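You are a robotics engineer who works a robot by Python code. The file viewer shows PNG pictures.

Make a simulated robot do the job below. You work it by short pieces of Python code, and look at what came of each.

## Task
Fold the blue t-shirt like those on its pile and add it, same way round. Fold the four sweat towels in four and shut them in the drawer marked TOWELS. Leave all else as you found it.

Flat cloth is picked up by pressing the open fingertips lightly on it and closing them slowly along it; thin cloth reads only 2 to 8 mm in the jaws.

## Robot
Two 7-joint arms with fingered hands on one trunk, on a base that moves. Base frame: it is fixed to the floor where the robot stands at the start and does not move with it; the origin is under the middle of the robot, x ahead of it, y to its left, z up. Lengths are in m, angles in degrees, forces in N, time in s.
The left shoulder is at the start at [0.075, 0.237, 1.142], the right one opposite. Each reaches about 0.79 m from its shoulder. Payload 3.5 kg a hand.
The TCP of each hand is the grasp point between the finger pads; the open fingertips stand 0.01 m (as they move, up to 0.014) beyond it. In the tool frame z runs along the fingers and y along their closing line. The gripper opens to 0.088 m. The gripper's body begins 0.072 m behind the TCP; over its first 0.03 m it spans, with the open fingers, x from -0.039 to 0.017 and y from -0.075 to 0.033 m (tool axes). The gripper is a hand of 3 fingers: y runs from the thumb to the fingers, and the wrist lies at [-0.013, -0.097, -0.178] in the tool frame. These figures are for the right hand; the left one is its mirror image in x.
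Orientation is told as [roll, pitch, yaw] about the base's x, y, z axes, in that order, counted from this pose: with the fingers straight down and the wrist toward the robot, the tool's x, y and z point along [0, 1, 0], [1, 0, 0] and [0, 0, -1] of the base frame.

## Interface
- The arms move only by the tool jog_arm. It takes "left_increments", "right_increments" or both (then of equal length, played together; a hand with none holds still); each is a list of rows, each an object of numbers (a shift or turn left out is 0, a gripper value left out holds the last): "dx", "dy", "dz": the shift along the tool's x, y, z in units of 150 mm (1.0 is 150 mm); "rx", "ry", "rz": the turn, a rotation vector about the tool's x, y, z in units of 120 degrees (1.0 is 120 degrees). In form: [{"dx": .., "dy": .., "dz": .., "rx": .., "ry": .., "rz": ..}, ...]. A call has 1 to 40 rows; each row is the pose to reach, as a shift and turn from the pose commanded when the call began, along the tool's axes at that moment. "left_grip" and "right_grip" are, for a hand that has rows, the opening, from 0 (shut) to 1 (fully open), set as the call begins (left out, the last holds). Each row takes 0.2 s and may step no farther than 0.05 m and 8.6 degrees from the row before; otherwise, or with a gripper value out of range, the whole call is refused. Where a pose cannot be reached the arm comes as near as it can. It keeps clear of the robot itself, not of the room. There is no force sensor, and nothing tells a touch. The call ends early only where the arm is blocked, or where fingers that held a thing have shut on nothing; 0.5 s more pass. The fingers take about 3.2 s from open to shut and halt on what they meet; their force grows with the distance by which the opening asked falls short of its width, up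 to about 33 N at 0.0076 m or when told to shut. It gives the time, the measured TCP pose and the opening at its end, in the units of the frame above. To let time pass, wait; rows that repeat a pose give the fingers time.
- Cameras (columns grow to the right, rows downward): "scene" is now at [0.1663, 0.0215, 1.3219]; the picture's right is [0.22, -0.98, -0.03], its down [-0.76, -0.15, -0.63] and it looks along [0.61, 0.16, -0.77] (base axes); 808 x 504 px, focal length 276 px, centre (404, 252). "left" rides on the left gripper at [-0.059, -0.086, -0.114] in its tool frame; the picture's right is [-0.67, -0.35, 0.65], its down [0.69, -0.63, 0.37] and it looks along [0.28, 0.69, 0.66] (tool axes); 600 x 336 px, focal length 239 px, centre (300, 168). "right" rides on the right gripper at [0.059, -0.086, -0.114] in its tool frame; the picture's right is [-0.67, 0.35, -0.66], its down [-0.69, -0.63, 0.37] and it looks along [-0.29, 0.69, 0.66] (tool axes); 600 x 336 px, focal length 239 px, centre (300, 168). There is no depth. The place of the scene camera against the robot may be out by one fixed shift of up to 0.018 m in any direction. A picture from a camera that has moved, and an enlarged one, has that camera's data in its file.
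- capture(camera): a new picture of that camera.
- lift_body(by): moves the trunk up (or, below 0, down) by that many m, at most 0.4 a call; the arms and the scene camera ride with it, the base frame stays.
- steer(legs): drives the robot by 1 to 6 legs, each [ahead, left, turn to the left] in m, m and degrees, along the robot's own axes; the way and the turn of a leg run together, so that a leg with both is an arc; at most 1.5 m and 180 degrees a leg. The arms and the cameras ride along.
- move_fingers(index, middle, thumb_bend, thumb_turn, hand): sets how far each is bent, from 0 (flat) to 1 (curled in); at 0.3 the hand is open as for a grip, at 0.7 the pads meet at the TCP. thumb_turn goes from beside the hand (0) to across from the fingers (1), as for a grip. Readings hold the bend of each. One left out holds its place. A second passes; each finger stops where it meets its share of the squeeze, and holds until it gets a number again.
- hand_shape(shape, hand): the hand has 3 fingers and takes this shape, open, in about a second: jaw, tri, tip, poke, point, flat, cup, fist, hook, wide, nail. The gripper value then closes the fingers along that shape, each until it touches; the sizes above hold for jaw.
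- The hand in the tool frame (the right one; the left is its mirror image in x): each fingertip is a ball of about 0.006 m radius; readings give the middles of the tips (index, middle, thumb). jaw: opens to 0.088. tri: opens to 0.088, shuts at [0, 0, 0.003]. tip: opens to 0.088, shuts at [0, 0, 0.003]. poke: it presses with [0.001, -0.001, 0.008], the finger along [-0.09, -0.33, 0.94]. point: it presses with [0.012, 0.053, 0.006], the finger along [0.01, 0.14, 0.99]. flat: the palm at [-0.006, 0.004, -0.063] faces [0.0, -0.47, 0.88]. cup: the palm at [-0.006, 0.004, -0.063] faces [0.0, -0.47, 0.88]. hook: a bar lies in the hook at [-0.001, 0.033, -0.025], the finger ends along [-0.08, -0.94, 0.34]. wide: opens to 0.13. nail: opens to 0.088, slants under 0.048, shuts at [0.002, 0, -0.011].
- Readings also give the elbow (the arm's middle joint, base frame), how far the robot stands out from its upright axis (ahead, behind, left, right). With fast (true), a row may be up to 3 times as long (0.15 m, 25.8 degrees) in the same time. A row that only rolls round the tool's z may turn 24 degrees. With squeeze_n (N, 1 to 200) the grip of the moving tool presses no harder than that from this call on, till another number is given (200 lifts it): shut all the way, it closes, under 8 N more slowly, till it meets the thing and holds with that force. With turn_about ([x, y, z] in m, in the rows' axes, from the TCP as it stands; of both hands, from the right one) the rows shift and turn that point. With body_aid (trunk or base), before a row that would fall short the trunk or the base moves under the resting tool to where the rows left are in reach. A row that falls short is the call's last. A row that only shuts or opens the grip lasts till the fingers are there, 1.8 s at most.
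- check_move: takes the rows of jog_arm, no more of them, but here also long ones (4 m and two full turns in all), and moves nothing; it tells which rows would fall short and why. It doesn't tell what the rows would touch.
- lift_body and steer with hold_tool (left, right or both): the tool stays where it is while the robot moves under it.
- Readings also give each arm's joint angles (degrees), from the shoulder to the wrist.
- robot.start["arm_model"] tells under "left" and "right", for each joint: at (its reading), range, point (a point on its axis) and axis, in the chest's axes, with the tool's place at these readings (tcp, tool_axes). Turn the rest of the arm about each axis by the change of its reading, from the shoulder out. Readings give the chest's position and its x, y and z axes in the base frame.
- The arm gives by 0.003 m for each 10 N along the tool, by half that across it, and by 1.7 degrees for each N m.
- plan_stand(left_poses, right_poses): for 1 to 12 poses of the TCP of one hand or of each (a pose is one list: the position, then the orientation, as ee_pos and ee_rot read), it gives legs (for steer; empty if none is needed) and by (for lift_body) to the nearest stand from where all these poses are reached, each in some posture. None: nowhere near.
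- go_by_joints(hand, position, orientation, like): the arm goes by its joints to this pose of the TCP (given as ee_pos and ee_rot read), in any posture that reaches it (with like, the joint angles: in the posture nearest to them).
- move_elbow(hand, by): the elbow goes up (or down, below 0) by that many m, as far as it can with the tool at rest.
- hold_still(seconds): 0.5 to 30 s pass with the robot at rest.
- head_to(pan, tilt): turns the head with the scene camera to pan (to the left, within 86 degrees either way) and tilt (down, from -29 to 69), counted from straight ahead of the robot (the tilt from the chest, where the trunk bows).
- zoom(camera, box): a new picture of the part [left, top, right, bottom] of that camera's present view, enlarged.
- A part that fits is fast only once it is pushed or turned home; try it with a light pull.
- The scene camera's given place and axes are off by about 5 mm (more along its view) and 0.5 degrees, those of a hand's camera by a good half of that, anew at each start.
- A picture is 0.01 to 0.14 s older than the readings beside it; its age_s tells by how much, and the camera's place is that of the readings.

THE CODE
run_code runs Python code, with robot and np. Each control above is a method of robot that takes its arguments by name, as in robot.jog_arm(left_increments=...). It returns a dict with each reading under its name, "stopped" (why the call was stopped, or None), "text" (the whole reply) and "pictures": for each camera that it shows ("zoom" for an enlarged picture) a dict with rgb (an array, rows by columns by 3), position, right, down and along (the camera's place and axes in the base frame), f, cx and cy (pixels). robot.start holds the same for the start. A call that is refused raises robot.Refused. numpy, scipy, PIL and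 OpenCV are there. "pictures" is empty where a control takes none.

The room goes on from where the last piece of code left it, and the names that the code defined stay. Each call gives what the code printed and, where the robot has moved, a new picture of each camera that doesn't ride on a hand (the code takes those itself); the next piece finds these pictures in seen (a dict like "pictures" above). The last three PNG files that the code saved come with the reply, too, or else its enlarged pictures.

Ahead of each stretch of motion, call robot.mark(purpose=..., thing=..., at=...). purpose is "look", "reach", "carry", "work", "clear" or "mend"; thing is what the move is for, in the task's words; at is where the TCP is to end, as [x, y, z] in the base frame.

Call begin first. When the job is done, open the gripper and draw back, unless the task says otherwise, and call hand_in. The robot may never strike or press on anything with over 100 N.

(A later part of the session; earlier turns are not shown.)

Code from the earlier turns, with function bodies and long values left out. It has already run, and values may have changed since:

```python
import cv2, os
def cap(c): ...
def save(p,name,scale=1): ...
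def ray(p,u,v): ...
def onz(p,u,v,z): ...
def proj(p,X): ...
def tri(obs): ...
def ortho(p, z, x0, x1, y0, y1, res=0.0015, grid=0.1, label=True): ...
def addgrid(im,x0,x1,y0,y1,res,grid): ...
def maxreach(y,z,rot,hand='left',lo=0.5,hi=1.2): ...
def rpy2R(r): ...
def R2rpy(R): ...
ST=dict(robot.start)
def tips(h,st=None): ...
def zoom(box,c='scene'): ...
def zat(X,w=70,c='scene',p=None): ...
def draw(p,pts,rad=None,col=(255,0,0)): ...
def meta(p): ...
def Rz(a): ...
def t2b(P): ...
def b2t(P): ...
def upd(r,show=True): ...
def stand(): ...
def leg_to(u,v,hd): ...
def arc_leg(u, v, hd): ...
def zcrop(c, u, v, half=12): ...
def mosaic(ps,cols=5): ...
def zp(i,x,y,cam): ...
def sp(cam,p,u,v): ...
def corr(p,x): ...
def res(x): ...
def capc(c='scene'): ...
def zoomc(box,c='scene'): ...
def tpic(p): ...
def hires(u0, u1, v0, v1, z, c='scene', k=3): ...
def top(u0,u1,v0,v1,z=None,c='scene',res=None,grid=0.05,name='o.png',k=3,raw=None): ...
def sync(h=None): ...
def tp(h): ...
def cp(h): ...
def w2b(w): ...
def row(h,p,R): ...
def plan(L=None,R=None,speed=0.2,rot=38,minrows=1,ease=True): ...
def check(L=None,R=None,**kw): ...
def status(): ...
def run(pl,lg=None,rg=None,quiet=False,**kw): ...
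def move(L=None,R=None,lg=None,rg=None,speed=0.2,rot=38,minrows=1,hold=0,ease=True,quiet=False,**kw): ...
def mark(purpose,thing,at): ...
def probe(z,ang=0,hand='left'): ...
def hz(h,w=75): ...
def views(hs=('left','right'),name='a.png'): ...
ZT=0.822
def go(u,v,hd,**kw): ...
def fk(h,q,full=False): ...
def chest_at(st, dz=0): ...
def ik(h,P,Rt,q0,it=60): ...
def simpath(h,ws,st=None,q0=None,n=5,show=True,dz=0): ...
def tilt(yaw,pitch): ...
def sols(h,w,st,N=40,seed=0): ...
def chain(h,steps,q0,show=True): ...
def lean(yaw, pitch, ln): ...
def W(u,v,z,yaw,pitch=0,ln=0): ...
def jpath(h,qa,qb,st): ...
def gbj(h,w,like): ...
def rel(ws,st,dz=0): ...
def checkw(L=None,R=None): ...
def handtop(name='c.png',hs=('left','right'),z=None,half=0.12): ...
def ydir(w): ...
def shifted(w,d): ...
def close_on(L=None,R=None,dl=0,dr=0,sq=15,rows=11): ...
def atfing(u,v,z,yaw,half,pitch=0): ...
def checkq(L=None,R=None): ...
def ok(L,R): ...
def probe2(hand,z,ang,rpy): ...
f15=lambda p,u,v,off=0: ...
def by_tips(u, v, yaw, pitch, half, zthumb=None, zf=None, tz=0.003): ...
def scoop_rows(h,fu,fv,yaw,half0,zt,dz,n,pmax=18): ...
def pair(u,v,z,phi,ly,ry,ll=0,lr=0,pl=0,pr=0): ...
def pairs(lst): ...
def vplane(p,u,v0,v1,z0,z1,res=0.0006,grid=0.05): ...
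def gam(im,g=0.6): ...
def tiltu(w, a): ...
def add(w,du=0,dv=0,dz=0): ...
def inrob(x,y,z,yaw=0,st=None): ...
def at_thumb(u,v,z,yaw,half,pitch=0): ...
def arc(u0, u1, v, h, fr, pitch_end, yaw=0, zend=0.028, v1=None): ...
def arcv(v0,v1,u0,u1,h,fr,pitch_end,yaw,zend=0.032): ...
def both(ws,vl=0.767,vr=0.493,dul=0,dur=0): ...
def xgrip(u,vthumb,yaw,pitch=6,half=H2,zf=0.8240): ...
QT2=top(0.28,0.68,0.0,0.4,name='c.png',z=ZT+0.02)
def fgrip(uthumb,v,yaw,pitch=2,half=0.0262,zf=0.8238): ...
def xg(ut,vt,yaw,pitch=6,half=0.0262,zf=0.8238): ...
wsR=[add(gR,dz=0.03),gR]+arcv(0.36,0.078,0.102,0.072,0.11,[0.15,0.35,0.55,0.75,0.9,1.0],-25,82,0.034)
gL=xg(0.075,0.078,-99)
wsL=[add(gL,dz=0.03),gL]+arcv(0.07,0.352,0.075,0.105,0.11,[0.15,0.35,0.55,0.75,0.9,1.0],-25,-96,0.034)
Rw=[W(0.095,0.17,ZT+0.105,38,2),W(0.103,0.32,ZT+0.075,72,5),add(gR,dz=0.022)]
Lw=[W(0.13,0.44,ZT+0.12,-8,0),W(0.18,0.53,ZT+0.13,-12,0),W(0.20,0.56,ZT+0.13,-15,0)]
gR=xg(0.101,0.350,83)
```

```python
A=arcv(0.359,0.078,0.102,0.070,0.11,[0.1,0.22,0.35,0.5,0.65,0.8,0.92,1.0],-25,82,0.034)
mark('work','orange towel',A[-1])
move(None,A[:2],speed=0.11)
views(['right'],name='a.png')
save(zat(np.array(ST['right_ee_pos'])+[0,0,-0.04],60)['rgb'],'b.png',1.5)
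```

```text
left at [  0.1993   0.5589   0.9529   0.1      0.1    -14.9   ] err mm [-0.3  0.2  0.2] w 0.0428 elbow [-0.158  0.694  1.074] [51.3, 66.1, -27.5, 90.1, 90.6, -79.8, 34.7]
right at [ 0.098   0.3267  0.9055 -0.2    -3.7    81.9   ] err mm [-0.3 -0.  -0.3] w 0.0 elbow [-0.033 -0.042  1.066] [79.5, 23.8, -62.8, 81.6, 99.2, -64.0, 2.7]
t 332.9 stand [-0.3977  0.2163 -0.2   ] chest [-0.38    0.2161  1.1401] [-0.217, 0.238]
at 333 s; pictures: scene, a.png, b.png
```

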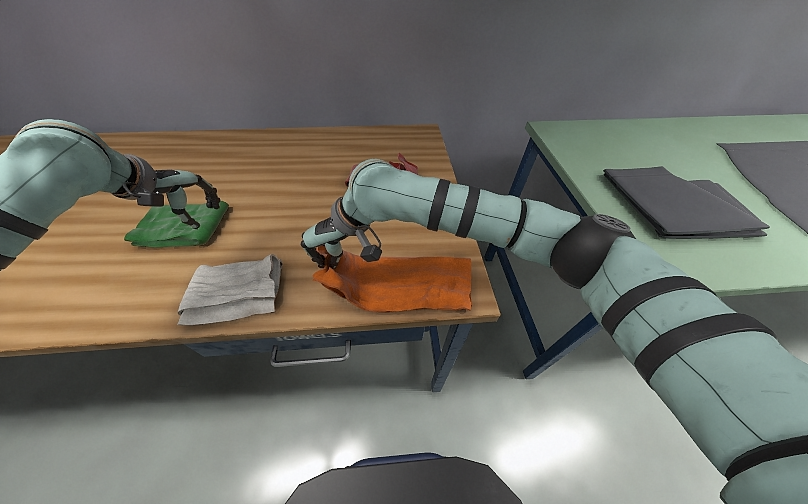

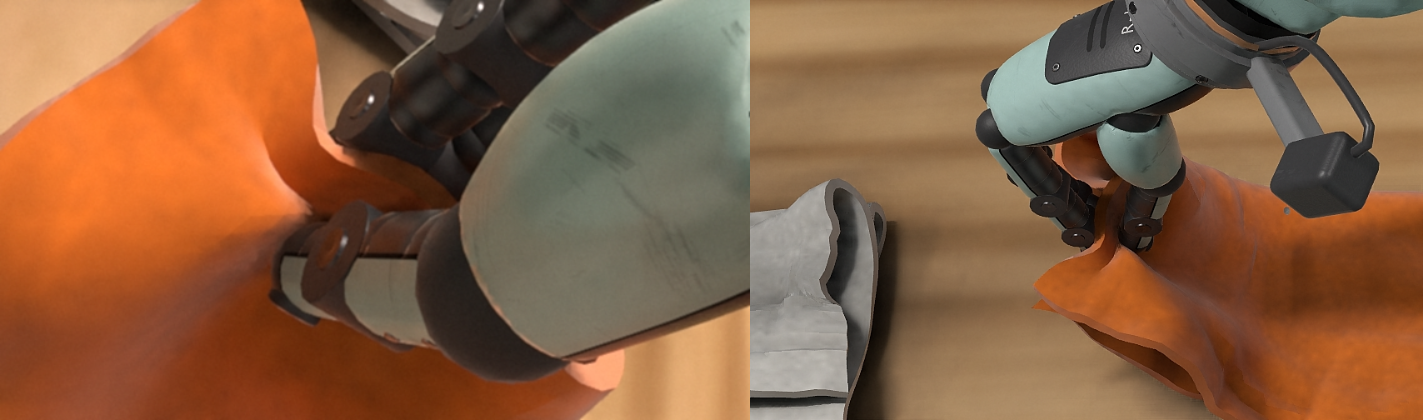

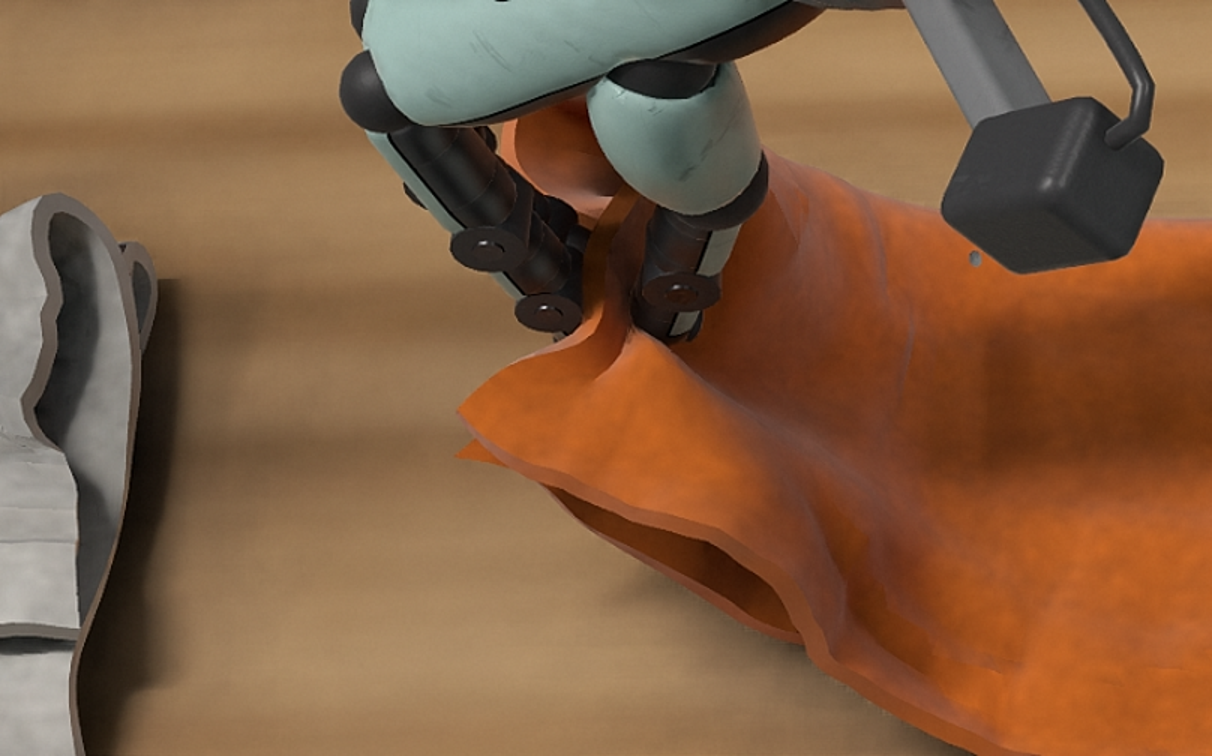

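```python
A=arcv(0.359,0.082,0.102,0.073,0.11,[0.35,0.5,0.65,0.8,0.92,1.0],-25,82,0.034)
if check(None,A,speed=0.13):
    move(None,A,speed=0.13)
top(-0.03,0.25,-0.04,0.3,name='a.png',z=ZT+0.014)
views(['right'],name='b.png')
```

```text
14 rows: every row is in reach
left at [  0.199    0.5581   0.9534   0.1      0.1    -14.9   ] err mm [-0.6 -0.6  0.7] w 0.0428 elbow [-0.157  0.694  1.073] [51.4, 66.0, -27.5, 89.9, 90.5, -79.7, 34.6]
right at [  0.0724   0.0812   0.8559  -0.1    -25.2     81.9   ] err mm [-0.6 -0.8 -0.1] w 0.0 elbow [-0.182 -0.239  0.987] [37.5, 54.1, -35.4, 98.7, 127.9, -59.6, -47.0]
t 336.2 stand [-0.3977  0.2163 -0.2   ] chest [-0.381   0.2148  1.1402] [-0.217, 0.238]
at 336 s; pictures: scene, a.png, b.png
```

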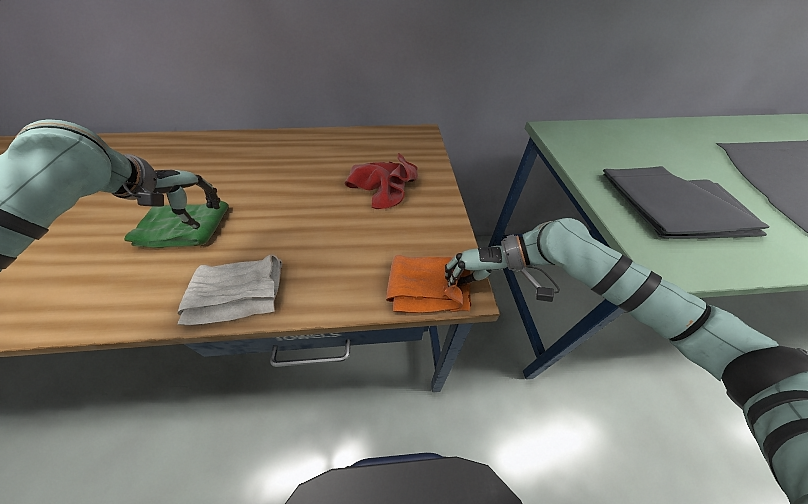

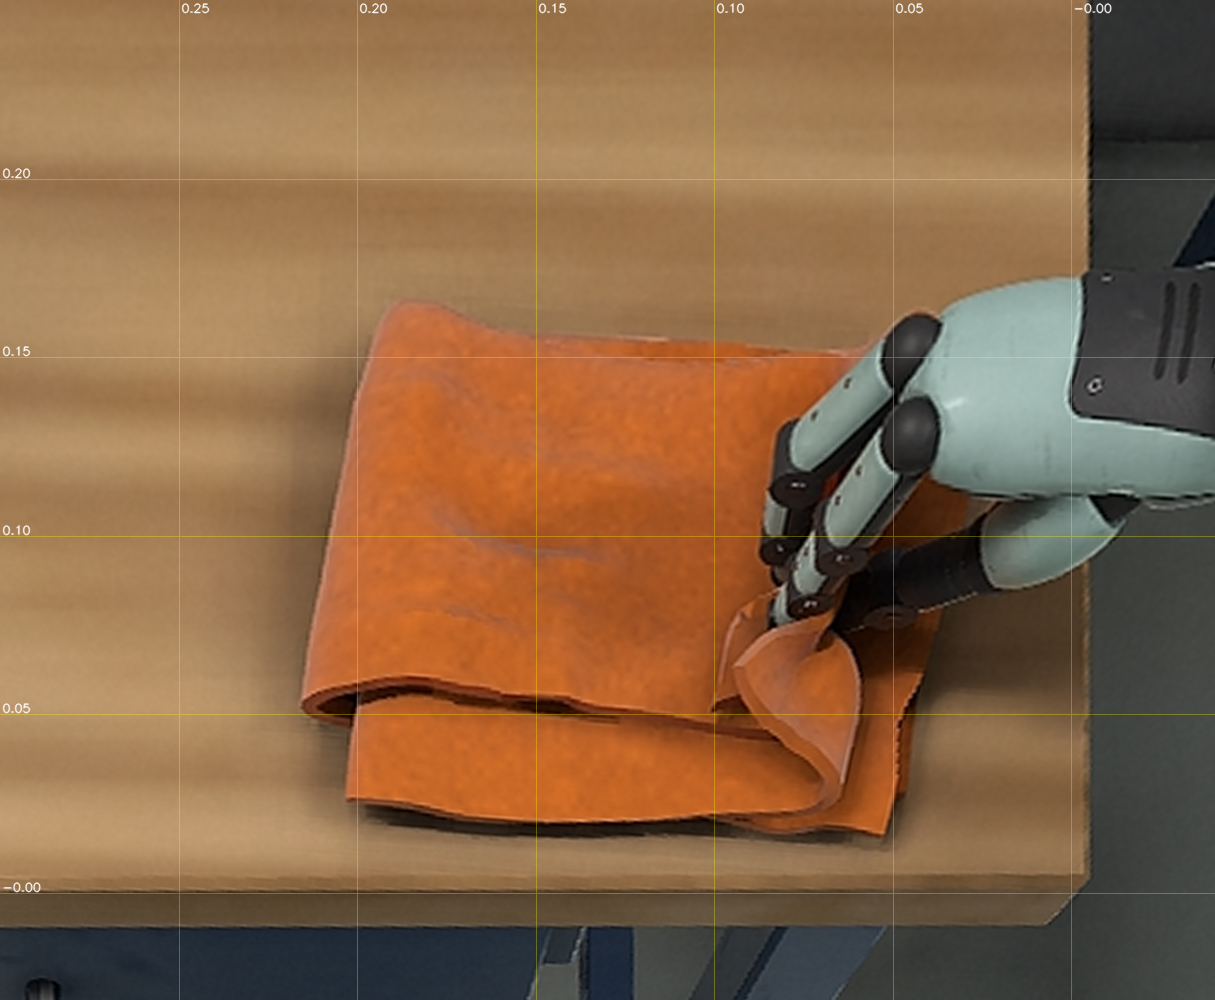

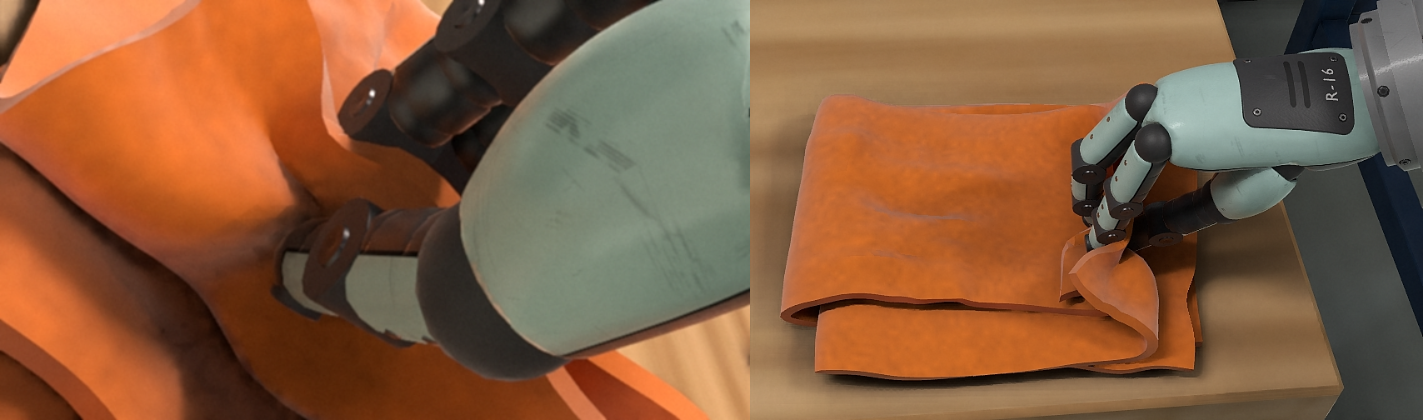

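```python
Rw=[W(0.072,0.074,ZT+0.035,82,-23),W(0.066,0.050,ZT+0.036,80,-16),W(0.064,0.022,ZT+0.042,72,-8),W(0.09,0.005,ZT+0.105,50,-2)]
if check(None,Rw,speed=0.07):
    mark('clear','orange towel',Rw[-1])
    move(None,Rw,rg=0.48,speed=0.07)
top(-0.03,0.25,-0.04,0.3,name='a.png',z=ZT+0.014,raw='b.png')
QT4=top(0.28,0.68,0.0,0.4,name='c.png',z=ZT+0.02)
```

```text
11 rows: every row is in reach
left at [  0.1992   0.5579   0.9532   0.1      0.1    -14.9   ] err mm [-0.4 -0.8  0.5] w 0.0428 elbow [-0.157  0.694  1.073] [51.4, 66.1, -27.5, 89.9, 90.6, -79.7, 34.6]
right at [ 0.0895  0.0058  0.9251  0.2    -2.2    50.    ] err mm [-0.5  0.8 -1.9] w 0.0422 elbow [-0.176 -0.282  1.101] [52.9, 74.4, -44.4, 115.0, 98.6, -60.4, 16.2]
t 339.4 stand [-0.3977  0.2163 -0.1   ] chest [-0.3806  0.2145  1.1401] [-0.217, 0.238]
at 339 s; pictures: scene, a.png, b.png, c.png
```

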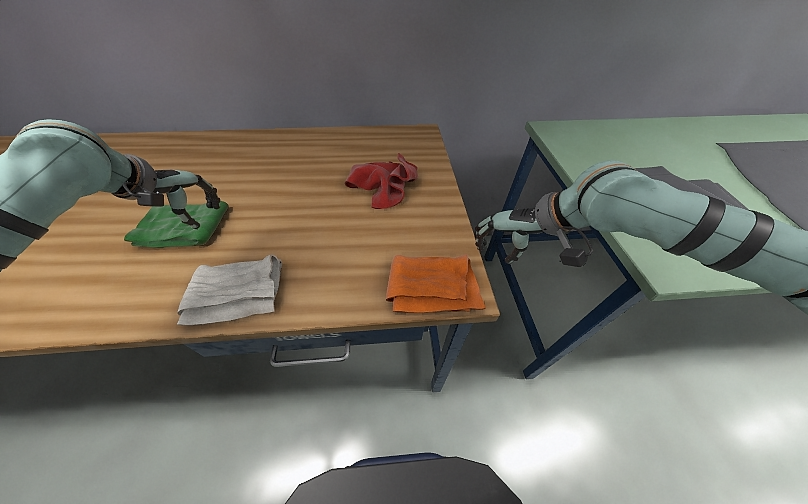

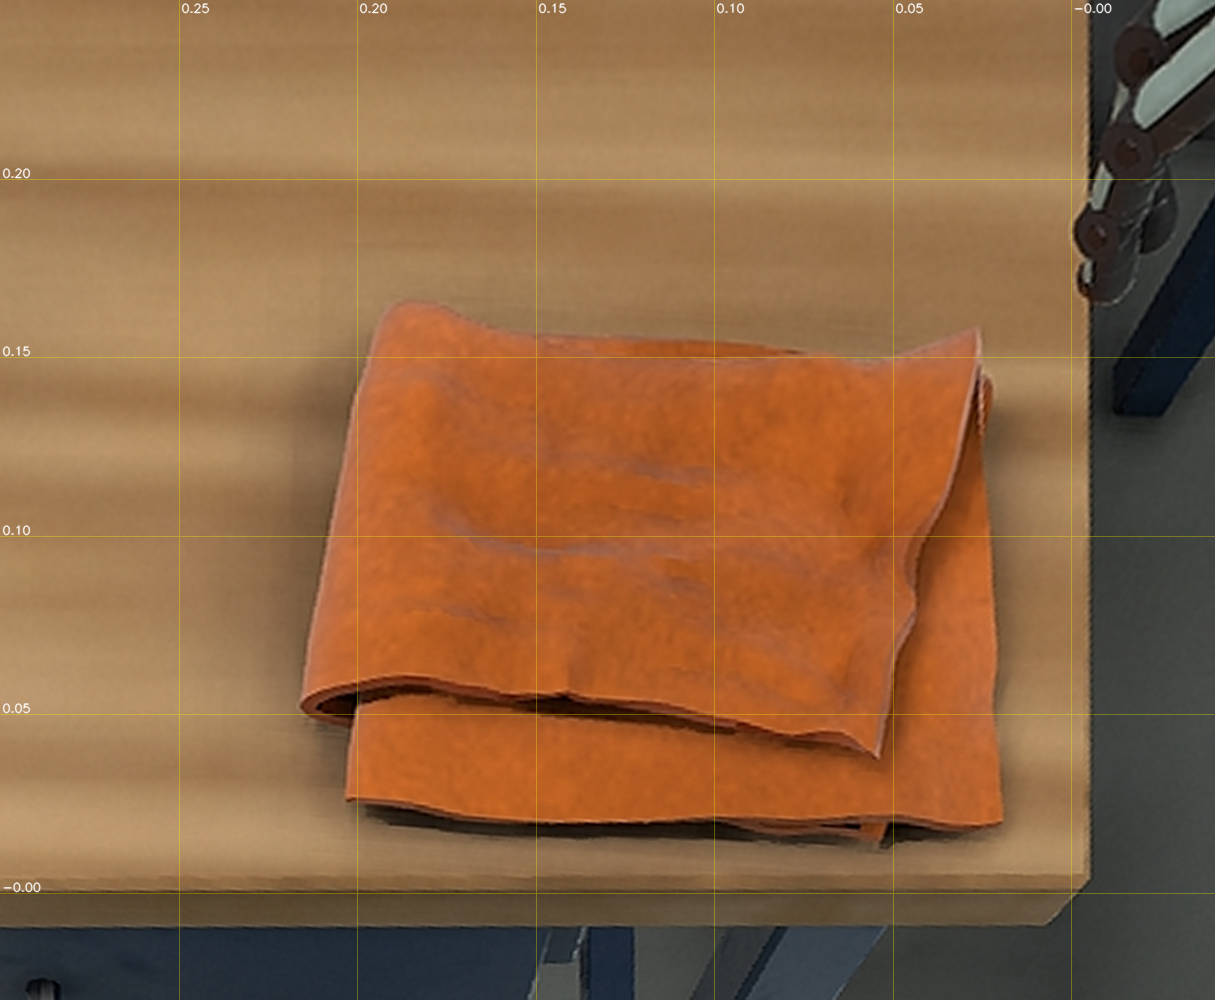

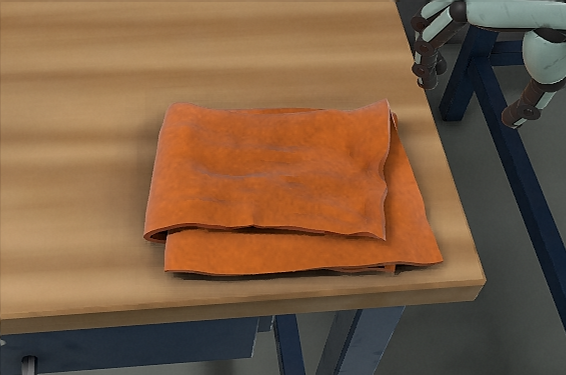

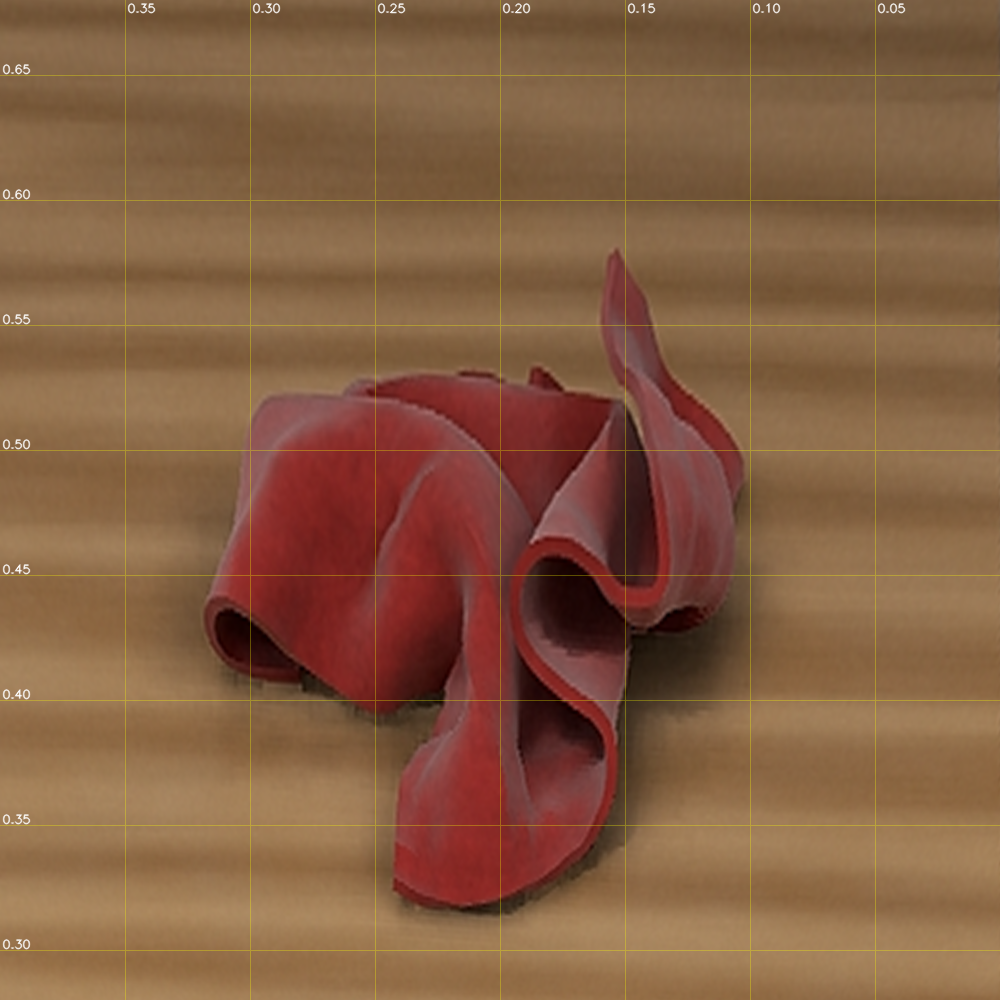

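```python
print(QT2['position'],QT4['position'])
def tri_o(items):
    A=np.zeros((3,3)); b=np.zeros(3); rays=[]
    for q,x,y in items:
        P=np.array([0.68-y*0.0004,0.4-x*0.0004,ZT+0.02]); o=np.array(q['position']); d=P-o; d/=np.linalg.norm(d)
        M=np.eye(3)-np.outer(d,d); A+=M; b+=M@o; rays.append((o,M))
    X=np.linalg.solve(A,b); return X.round(4),[round(float(np.linalg.norm(M@(X-o))),4) for o,M in rays]
for n,a,b in [('horn',(686,265),(617,250)),('bend',(668,330),(606,322)),('edge',(685,375),(632,378)),('loop low',(688,603),(645,597)),('loop top',(622,556),(552,546)),('near corner',(374,880),(395,887)),('near side',(385,770),(400,778)),('left loop top',(243,603),(222,602)),('left end',(275,665),(300,675)),('far bit',(558,368),(537,367))]:
    print(n,tri_o([(QT2,*a),(QT4,*b)]))
save(gam(zat(t2b([0.45,0.2,ZT+0.03]),55)['rgb'],0.7),'a.png',1.7)
save(np.hstack([gam(cap('left')['rgb'],0.8),gam(cap('right')['rgb'],0.8)]),'b.png')
```

```text
[-0.1439  0.5437  1.3276] [-0.225   0.2077  1.3282]
horn (array([0.5196, 0.1573, 0.8787]), [0.0001, 0.0001])
bend (array([0.5006, 0.1608, 0.8744]), [0.0007, 0.0007])
edge (array([0.4905, 0.1502, 0.8686]), [0.0016, 0.0016])
loop low (array([0.4105, 0.145 , 0.865 ]), [0.0005, 0.0005])
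loop top (array([0.4114, 0.1812, 0.8784]), [0.0007, 0.0007])
near corner (array([0.34  , 0.2429, 0.8293]), [0.0003, 0.0003])
near side (array([0.3812, 0.2406, 0.8326]), [0.0006, 0.0006])
left loop top (array([0.4243, 0.3088, 0.8535]), [0.0005, 0.0005])
left end (array([0.4309, 0.2823, 0.8267]), [0.0005, 0.0005])
far bit (array([0.5163, 0.1857, 0.8533]), [0.0004, 0.0004])
at 339 s; pictures: a.png, b.png
```

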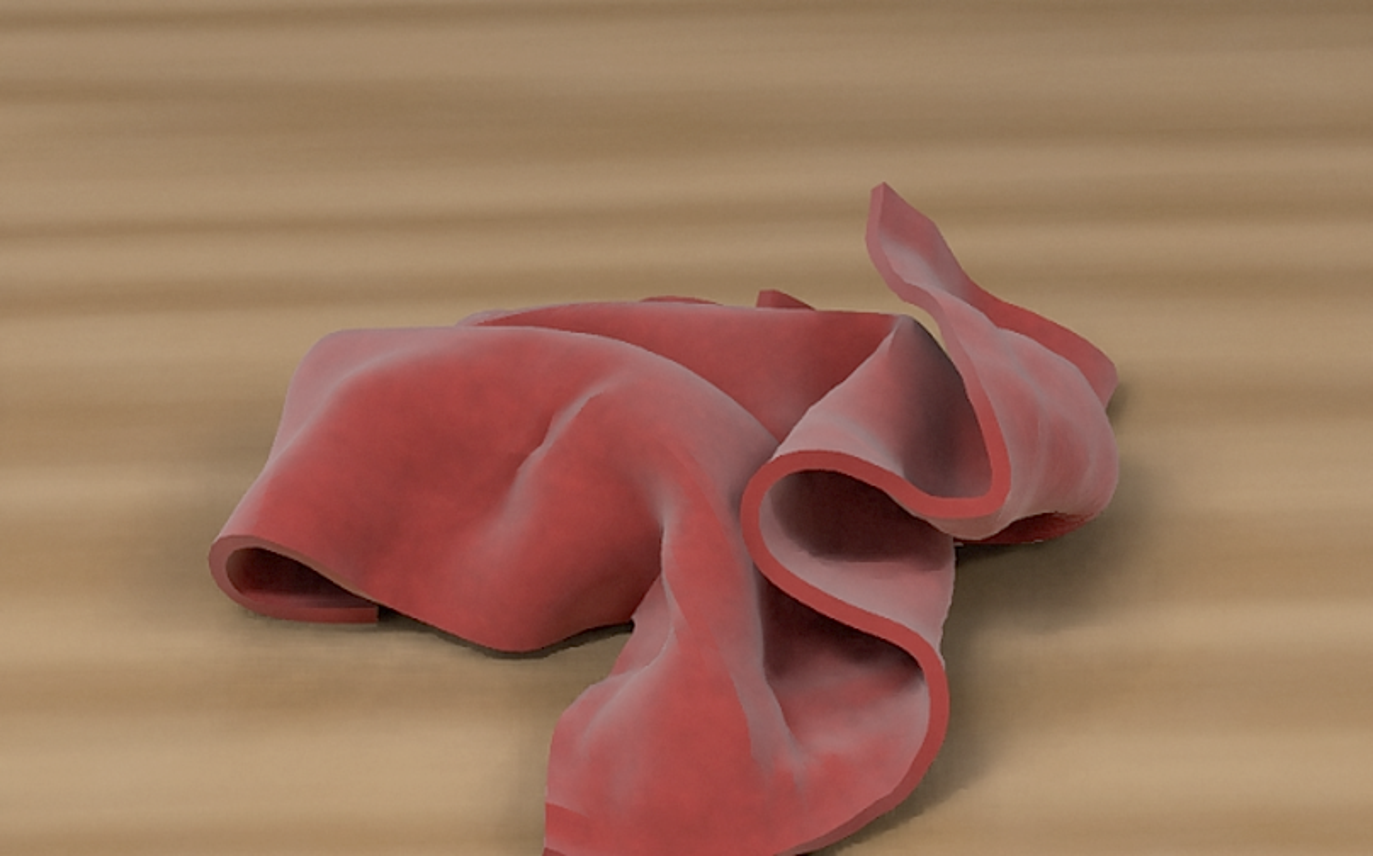

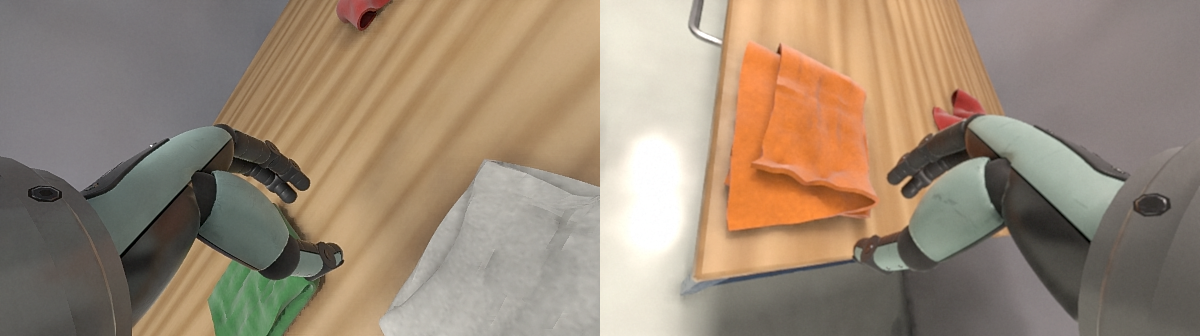

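```python
def wrist(h,w):
    R=rpy2R(w[3:6]); return np.array(w[:3])+R@np.array([-0.013 if h=='right' else 0.013,-0.097,-0.178])
def shoulder(h,st):
    return np.array([st[0],st[1],0])+Rz(st[2])@np.array([0.075,0.237 if h=='left' else -0.237,1.142])
print(rpy2R([0,0,0]).round(2))
gA=by_tips(0.372,0.213,-5,-4,0.027,zthumb=0.8238)
for ln in (20,30):
  for yaw,p in ((80,10),(70,0),(90,15)):
    gB=W(0.500,0.148,0.864,yaw,p,ln)
    best=[]
    for v in np.arange(0.05,0.4,0.025):
        for hd in range(-10,40,5):
            st=(-0.275,v,hd)
            d=[np.linalg.norm(wrist(h,w)-shoulder(h,st)) for h,w in (('left',gA),('right',gB))]
            best.append((round(max(d),3),round(v,3),hd,np.round(d,3)))
    best.sort(key=lambda a:a[0]); print(ln,yaw,p,best[:3])
```

```text
[[ 0.  1.  0.]
 [ 1.  0.  0.]
 [ 0.  0. -1.]]
20 80 10 [(np.float64(0.575), np.float64(0.1), 25, array([0.573, 0.575])), (np.float64(0.577), np.float64(0.175), 20, array([0.573, 0.577])), (np.float64(0.578), np.float64(0.125), 25, array([0.578, 0.569]))]
20 70 0 [(np.float64(0.565), np.float64(0.15), 20, array([0.565, 0.564])), (np.float64(0.569), np.float64(0.075), 25, array([0.569, 0.563])), (np.float64(0.569), np.float64(0.125), 20, array([0.559, 0.569]))]
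20 90 15 [(np.float64(0.581), np.float64(0.125), 25, array([0.578, 0.581])), (np.float64(0.583), np.float64(0.2), 20, array([0.581, 0.583])), (np.float64(0.585), np.float64(0.15), 25, array([0.585, 0.574]))]
30 80 10 [(np.float64(0.562), np.float64(0.125), 20, array([0.559, 0.562])), (np.float64(0.565), np.float64(0.15), 20, array([0.565, 0.555])), (np.float64(0.565), np.float64(0.2), 15, array([0.562, 0.565]))]
30 70 0 [(np.float64(0.554), np.float64(0.1), 20, array([0.553, 0.554])), (np.float64(0.558), np.float64(0.175), 15, array([0.553, 0.558])), (np.float64(0.559), np.float64(0.125), 20, array([0.559, 0.548]))]
30 90 15 [(np.float64(0.565), np.float64(0.15), 20, array([0.565, 0.565])), (np.float64(0.569), np.float64(0.075), 25, array([0.569, 0.569])), (np.float64(0.572), np.float64(0.125), 20, array([0.559, 0.572]))]
at 339 s; pictures: none, as the robot has not moved
```

```python
mark('reach','red towel',[0.5,0.15,0.865])
go(-0.275,0.17,18)
QT5=top(0.28,0.68,0.0,0.4,name='c.png',z=ZT+0.02)
save(gam(zat(t2b([0.45,0.19,ZT+0.03]),62)['rgb'],0.7),'a.png',1.6)
save(gam(cap('right')['rgb'],0.8),'b.png',2)
```

```text
left at [0.1869 0.679  0.9533 0.1    0.2    3.    ] err mm [0. 0. 0.] w 0.0428 elbow [-0.195  0.698  1.074] [51.3, 66.1, -27.5, 90.0, 90.6, -79.8, 34.6]
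right at [ 0.2526  0.1199  0.9255  0.1    -2.2    67.9   ] err mm [0. 0. 0.] w 0.0422 elbow [ 0.088 -0.236  1.101] [52.9, 74.5, -44.4, 115.1, 98.7, -60.4, 16.2]
t 341.4 stand [-0.2755  0.1675 17.8   ] chest [-0.2587  0.1737  1.1401] [-0.217, 0.237]
at 341 s; pictures: scene, c.png, a.png, b.png
```

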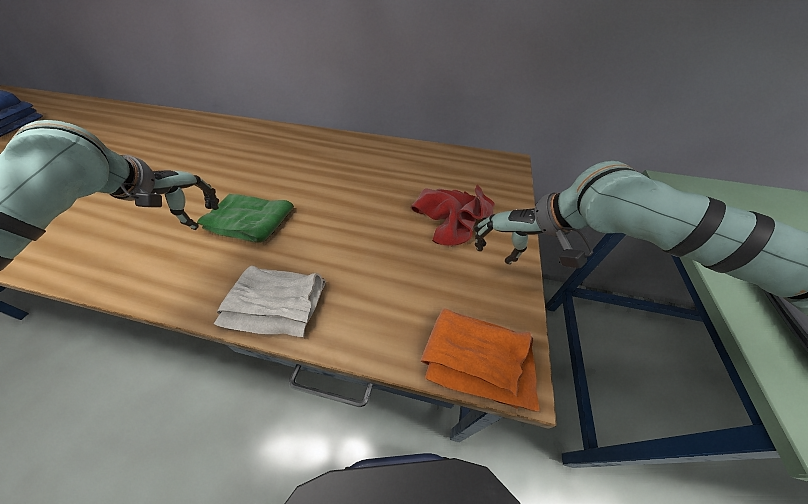

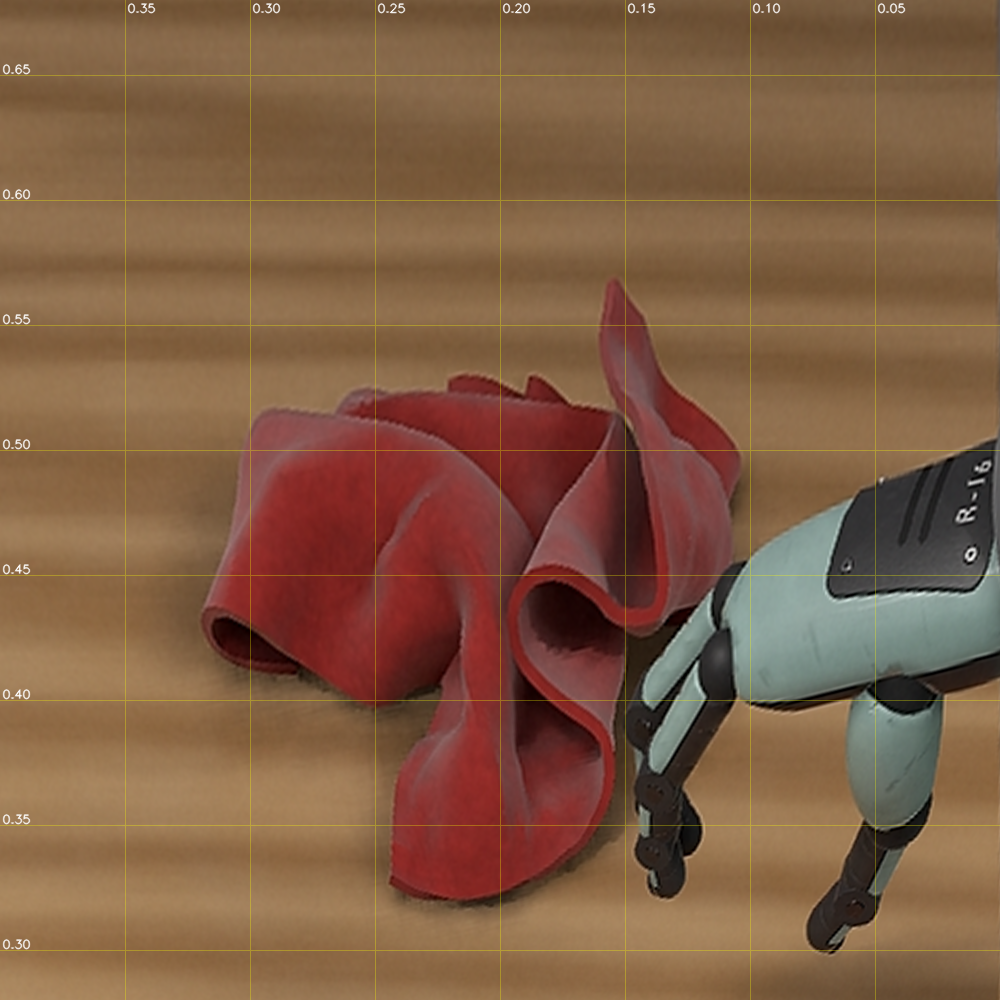

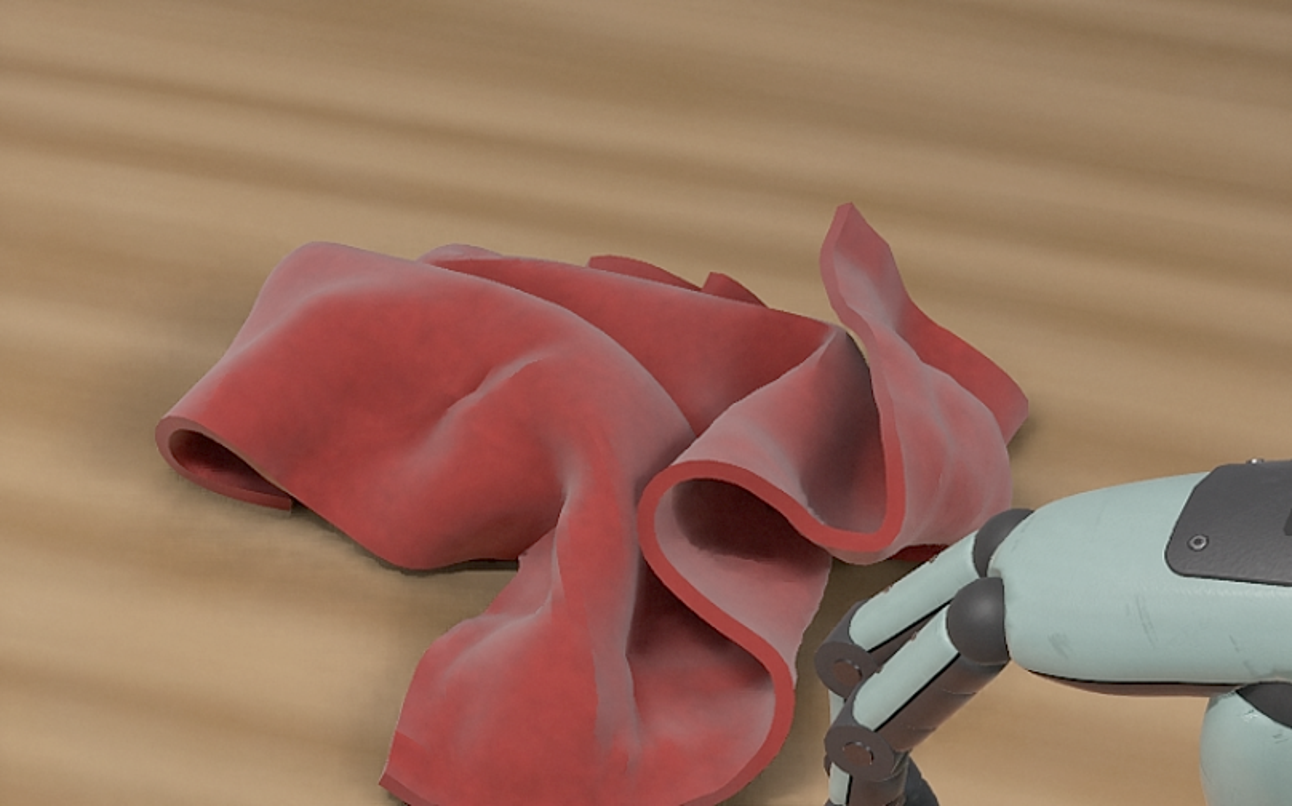

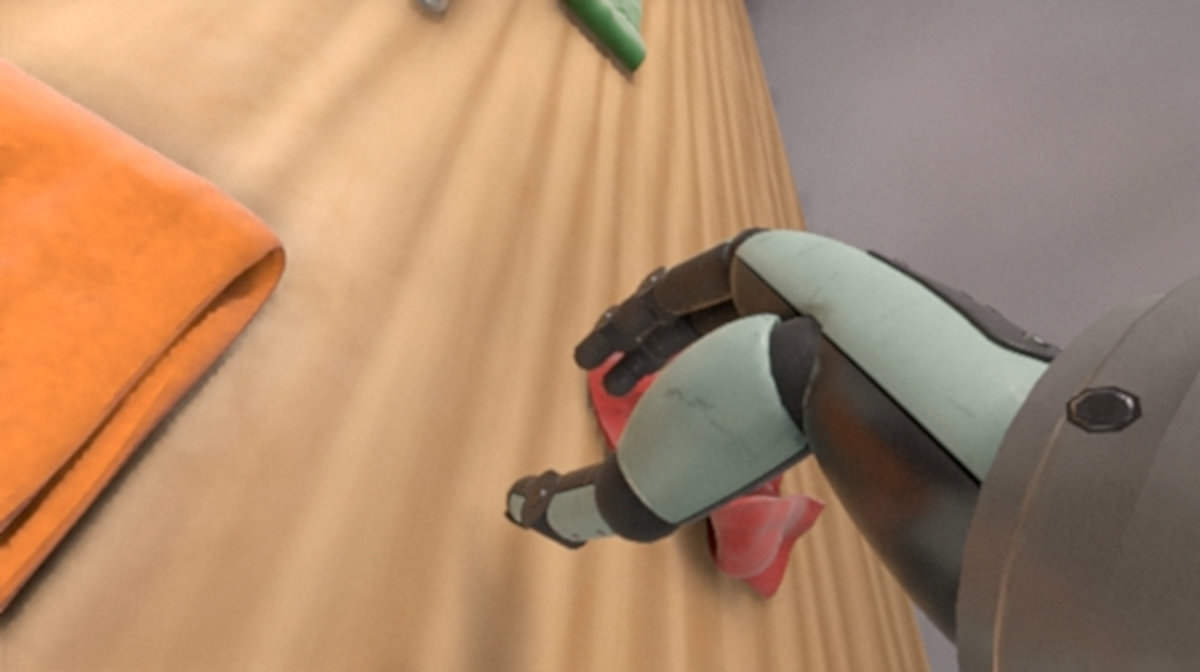

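```python
for n,a,b,c in [('horn',(686,265),(617,250),(613,280)),('bend',(668,330),(606,322),(603,345)),('nbr',(662,405),(622,402),(617,414)),('base',(758,490),(742,465),(740,463)),('far bit',(558,368),(537,367),(532,377)),('A',(374,880),(395,887),(392,880))]:
    print(n,tri_o([(QT2,*a),(QT4,*b),(QT5,*c)]))
gB=W(0.495,0.147,0.860,85,10,28); print(np.round(gB,3), rpy2R(gB[3:]).round(2))
def back(w,d):
    z=rpy2R(w[3:6])[:,2]; return add(w,*(-d*z))
Rw=[W(0.36,0.135,0.935,78,4,15),back(gB,0.052)]
Lw=[W(0.25,0.52,0.94,-3,0),W(0.29,0.36,0.915,-6,-2)]
print(np.round(Rw,3))
if check(Lw,Rw,speed=0.18):
    move(Lw,Rw,lg=0.48,rg=0.36,speed=0.18)
PR1=tpic(capc('right')); save(gam(PR1['rgb'],0.7),'b.png',2.3)
save(gam(zat(t2b([0.48,0.16,ZT+0.05]),50)['rgb'],0.7),'a.png',1.6)
```

```text
horn (array([0.5171, 0.1585, 0.8797]), [0.0007, 0.001, 0.0013])
bend (array([0.4986, 0.1618, 0.8754]), [0.0011, 0.0009, 0.0011])
nbr (array([0.4859, 0.1549, 0.8645]), [0.0009, 0.0013, 0.0012])
base (array([0.4722, 0.107 , 0.856 ]), [0.0039, 0.0009, 0.0034])
far bit (array([0.5138, 0.1868, 0.8546]), [0.0008, 0.0011, 0.0013])
A (array([0.339 , 0.2434, 0.83  ]), [0.0004, 0.0005, 0.0006])
[  0.495   0.147   0.86  -28.08    6.49   80.89 ] [[-0.88  0.16  0.45]
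 [ 0.09  0.98 -0.17]
 [-0.47 -0.11 -0.88]]
[[  0.36    0.135   0.935 -14.666   0.785  77.384]
 [  0.472   0.156   0.906 -28.08    6.49   80.89 ]]
11 rows: every row is in reach
left at [ 0.2904  0.3608  0.915   0.2    -2.2    -5.9   ] err mm [0.4 0.8 0. ] w 0.0428 elbow [-0.036  0.558  1.034] [70.0, 28.5, -48.6, 86.7, 65.9, -86.8, 63.8]
right at [  0.4719   0.156    0.9058 -28.1      6.5     81.    ] err mm [0.2 0.  0.2] w 0.0316 elbow [ 0.157 -0.086  1.074] [71.0, 45.3, -48.1, 61.3, 88.9, -62.8, -32.2]
t 344.7 stand [-0.2756  0.1674 17.8   ] chest [-0.2578  0.1731  1.1401] [-0.217, 0.237]
at 345 s; pictures: scene, b.png, a.png
```

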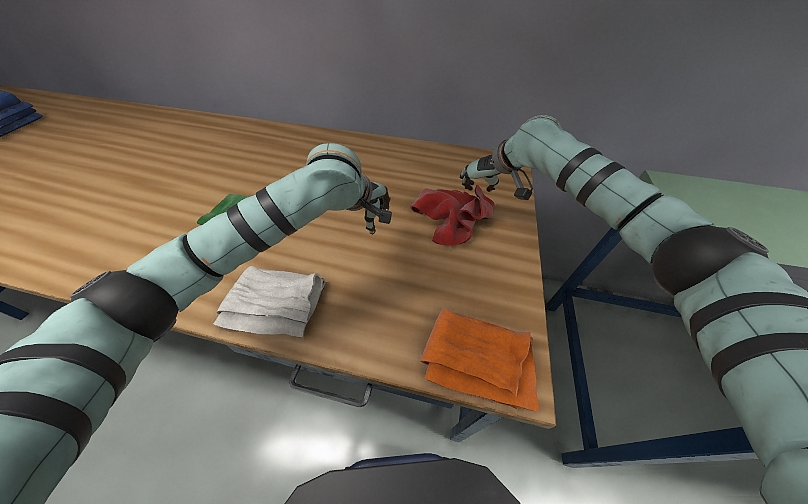

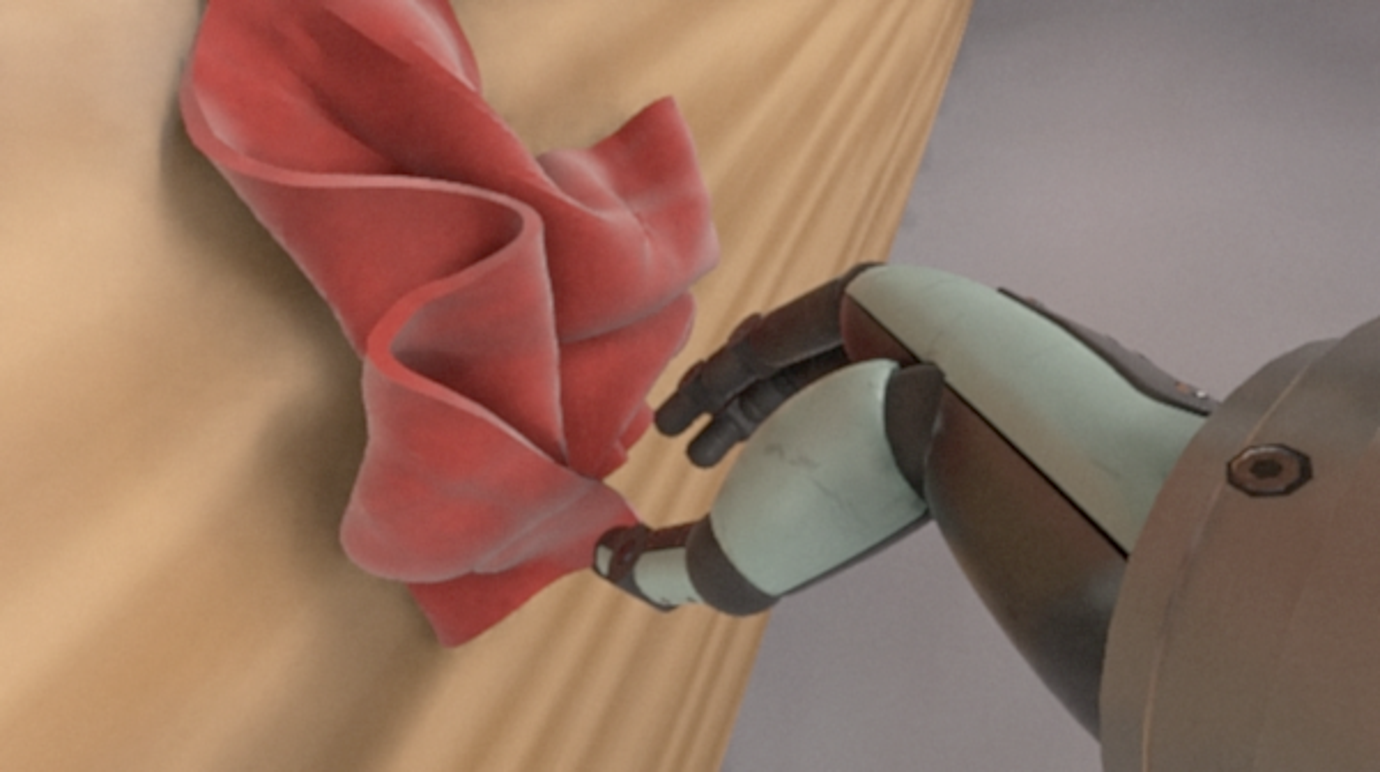

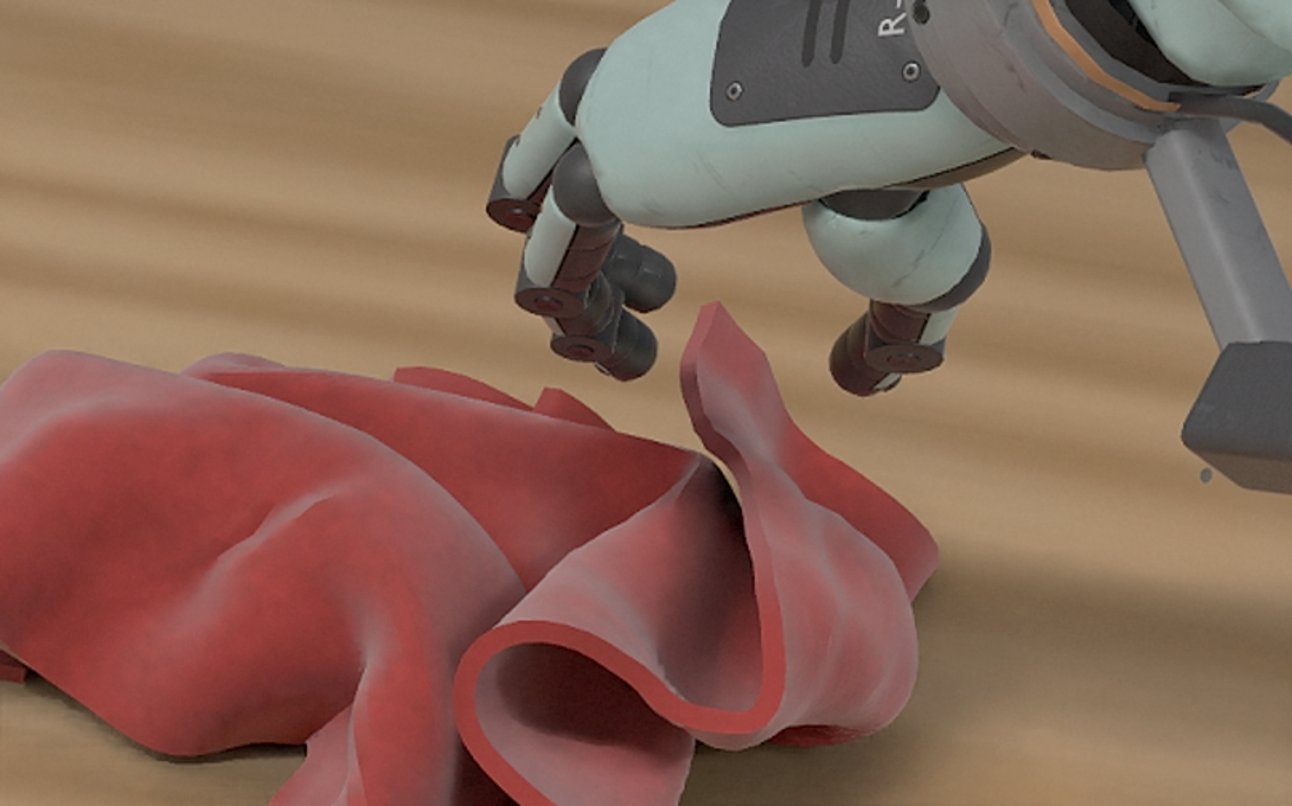

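```python
def ray_o(q,x,y):
    P=np.array([0.68-y*0.0004,0.4-x*0.0004,ZT+0.02]); o=np.array(q['position']); d=P-o; return o,d/np.linalg.norm(d)
def ray_p(p,x,y):
    d=np.array(p['along'])+np.array(p['right'])*(x-p['cx'])/p['f']+np.array(p['down'])*(y-p['cy'])/p['f']; return np.array(p['position']),d/np.linalg.norm(d)
def tri_r(rays):
    A=np.zeros((3,3)); b=np.zeros(3)
    for o,d in rays: M=np.eye(3)-np.outer(d,d); A+=M; b+=M@o
    X=np.linalg.solve(A,b); return X.round(4),[round(float(np.linalg.norm(np.cross(X-o,d))),4) for o,d in rays]
print('base',tri_r([ray_o(QT5,740,463),ray_o(QT4,742,465),ray_p(PR1,450/2.3,643/2.3)]))
print('farbit',tri_r([ray_o(QT5,532,377),ray_o(QT2,558,368),ray_p(PR1,625/2.3,458/2.3)]))
print('leftloop',tri_r([ray_o(QT5,212,612),ray_o(QT2,215,612),ray_p(PR1,668/2.3,98/2.3)]))
im=cv2.resize(gam(PR1['rgb'],0.7),None,fx=2.3,fy=2.3)
for X in ([0.5171,0.1585,0.8797],[0.4986,0.1618,0.8754],[0.4905,0.1502,0.8686],[0.4859,0.1549,0.8645],[0.4105,0.145,0.865],[0.4114,0.1812,0.8784]):
    x,y=np.ravel(proj(PR1,np.array(X)))[:2]; cv2.circle(im,(int(x*2.3),int(y*2.3)),5,(0,255,0),-1)
# ray of scene edge points drawn in the hand view
for (x,y),col in (((643,320),(0,0,255)),((660,375),(255,255,0)),((700,415),(0,255,255)),((640,400),(255,0,255)),((655,470),(255,255,255))):
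    o,d=ray_o(QT5,x,y)
    for z in np.arange(0.83,0.89,0.005):
        X=o+d*(z-o[2])/d[2]; a,b=np.ravel(proj(PR1,X))[:2]; cv2.circle(im,(int(a*2.3),int(b*2.3)),3 if abs(z*100-round(z*100))<0.1 else 1,col,-1)
save(im[250:772,250:900],'a.png',2)
```

```text
base (array([0.5031, 0.1019, 0.8354]), [0.0005, 0.0004, 0.0006])
farbit (array([0.5139, 0.187 , 0.8537]), [0.0009, 0.0016, 0.0016])
leftloop (array([0.4272, 0.3154, 0.8481]), [0.0018, 0.0016, 0.0014])
at 345 s; pictures: a.png
```

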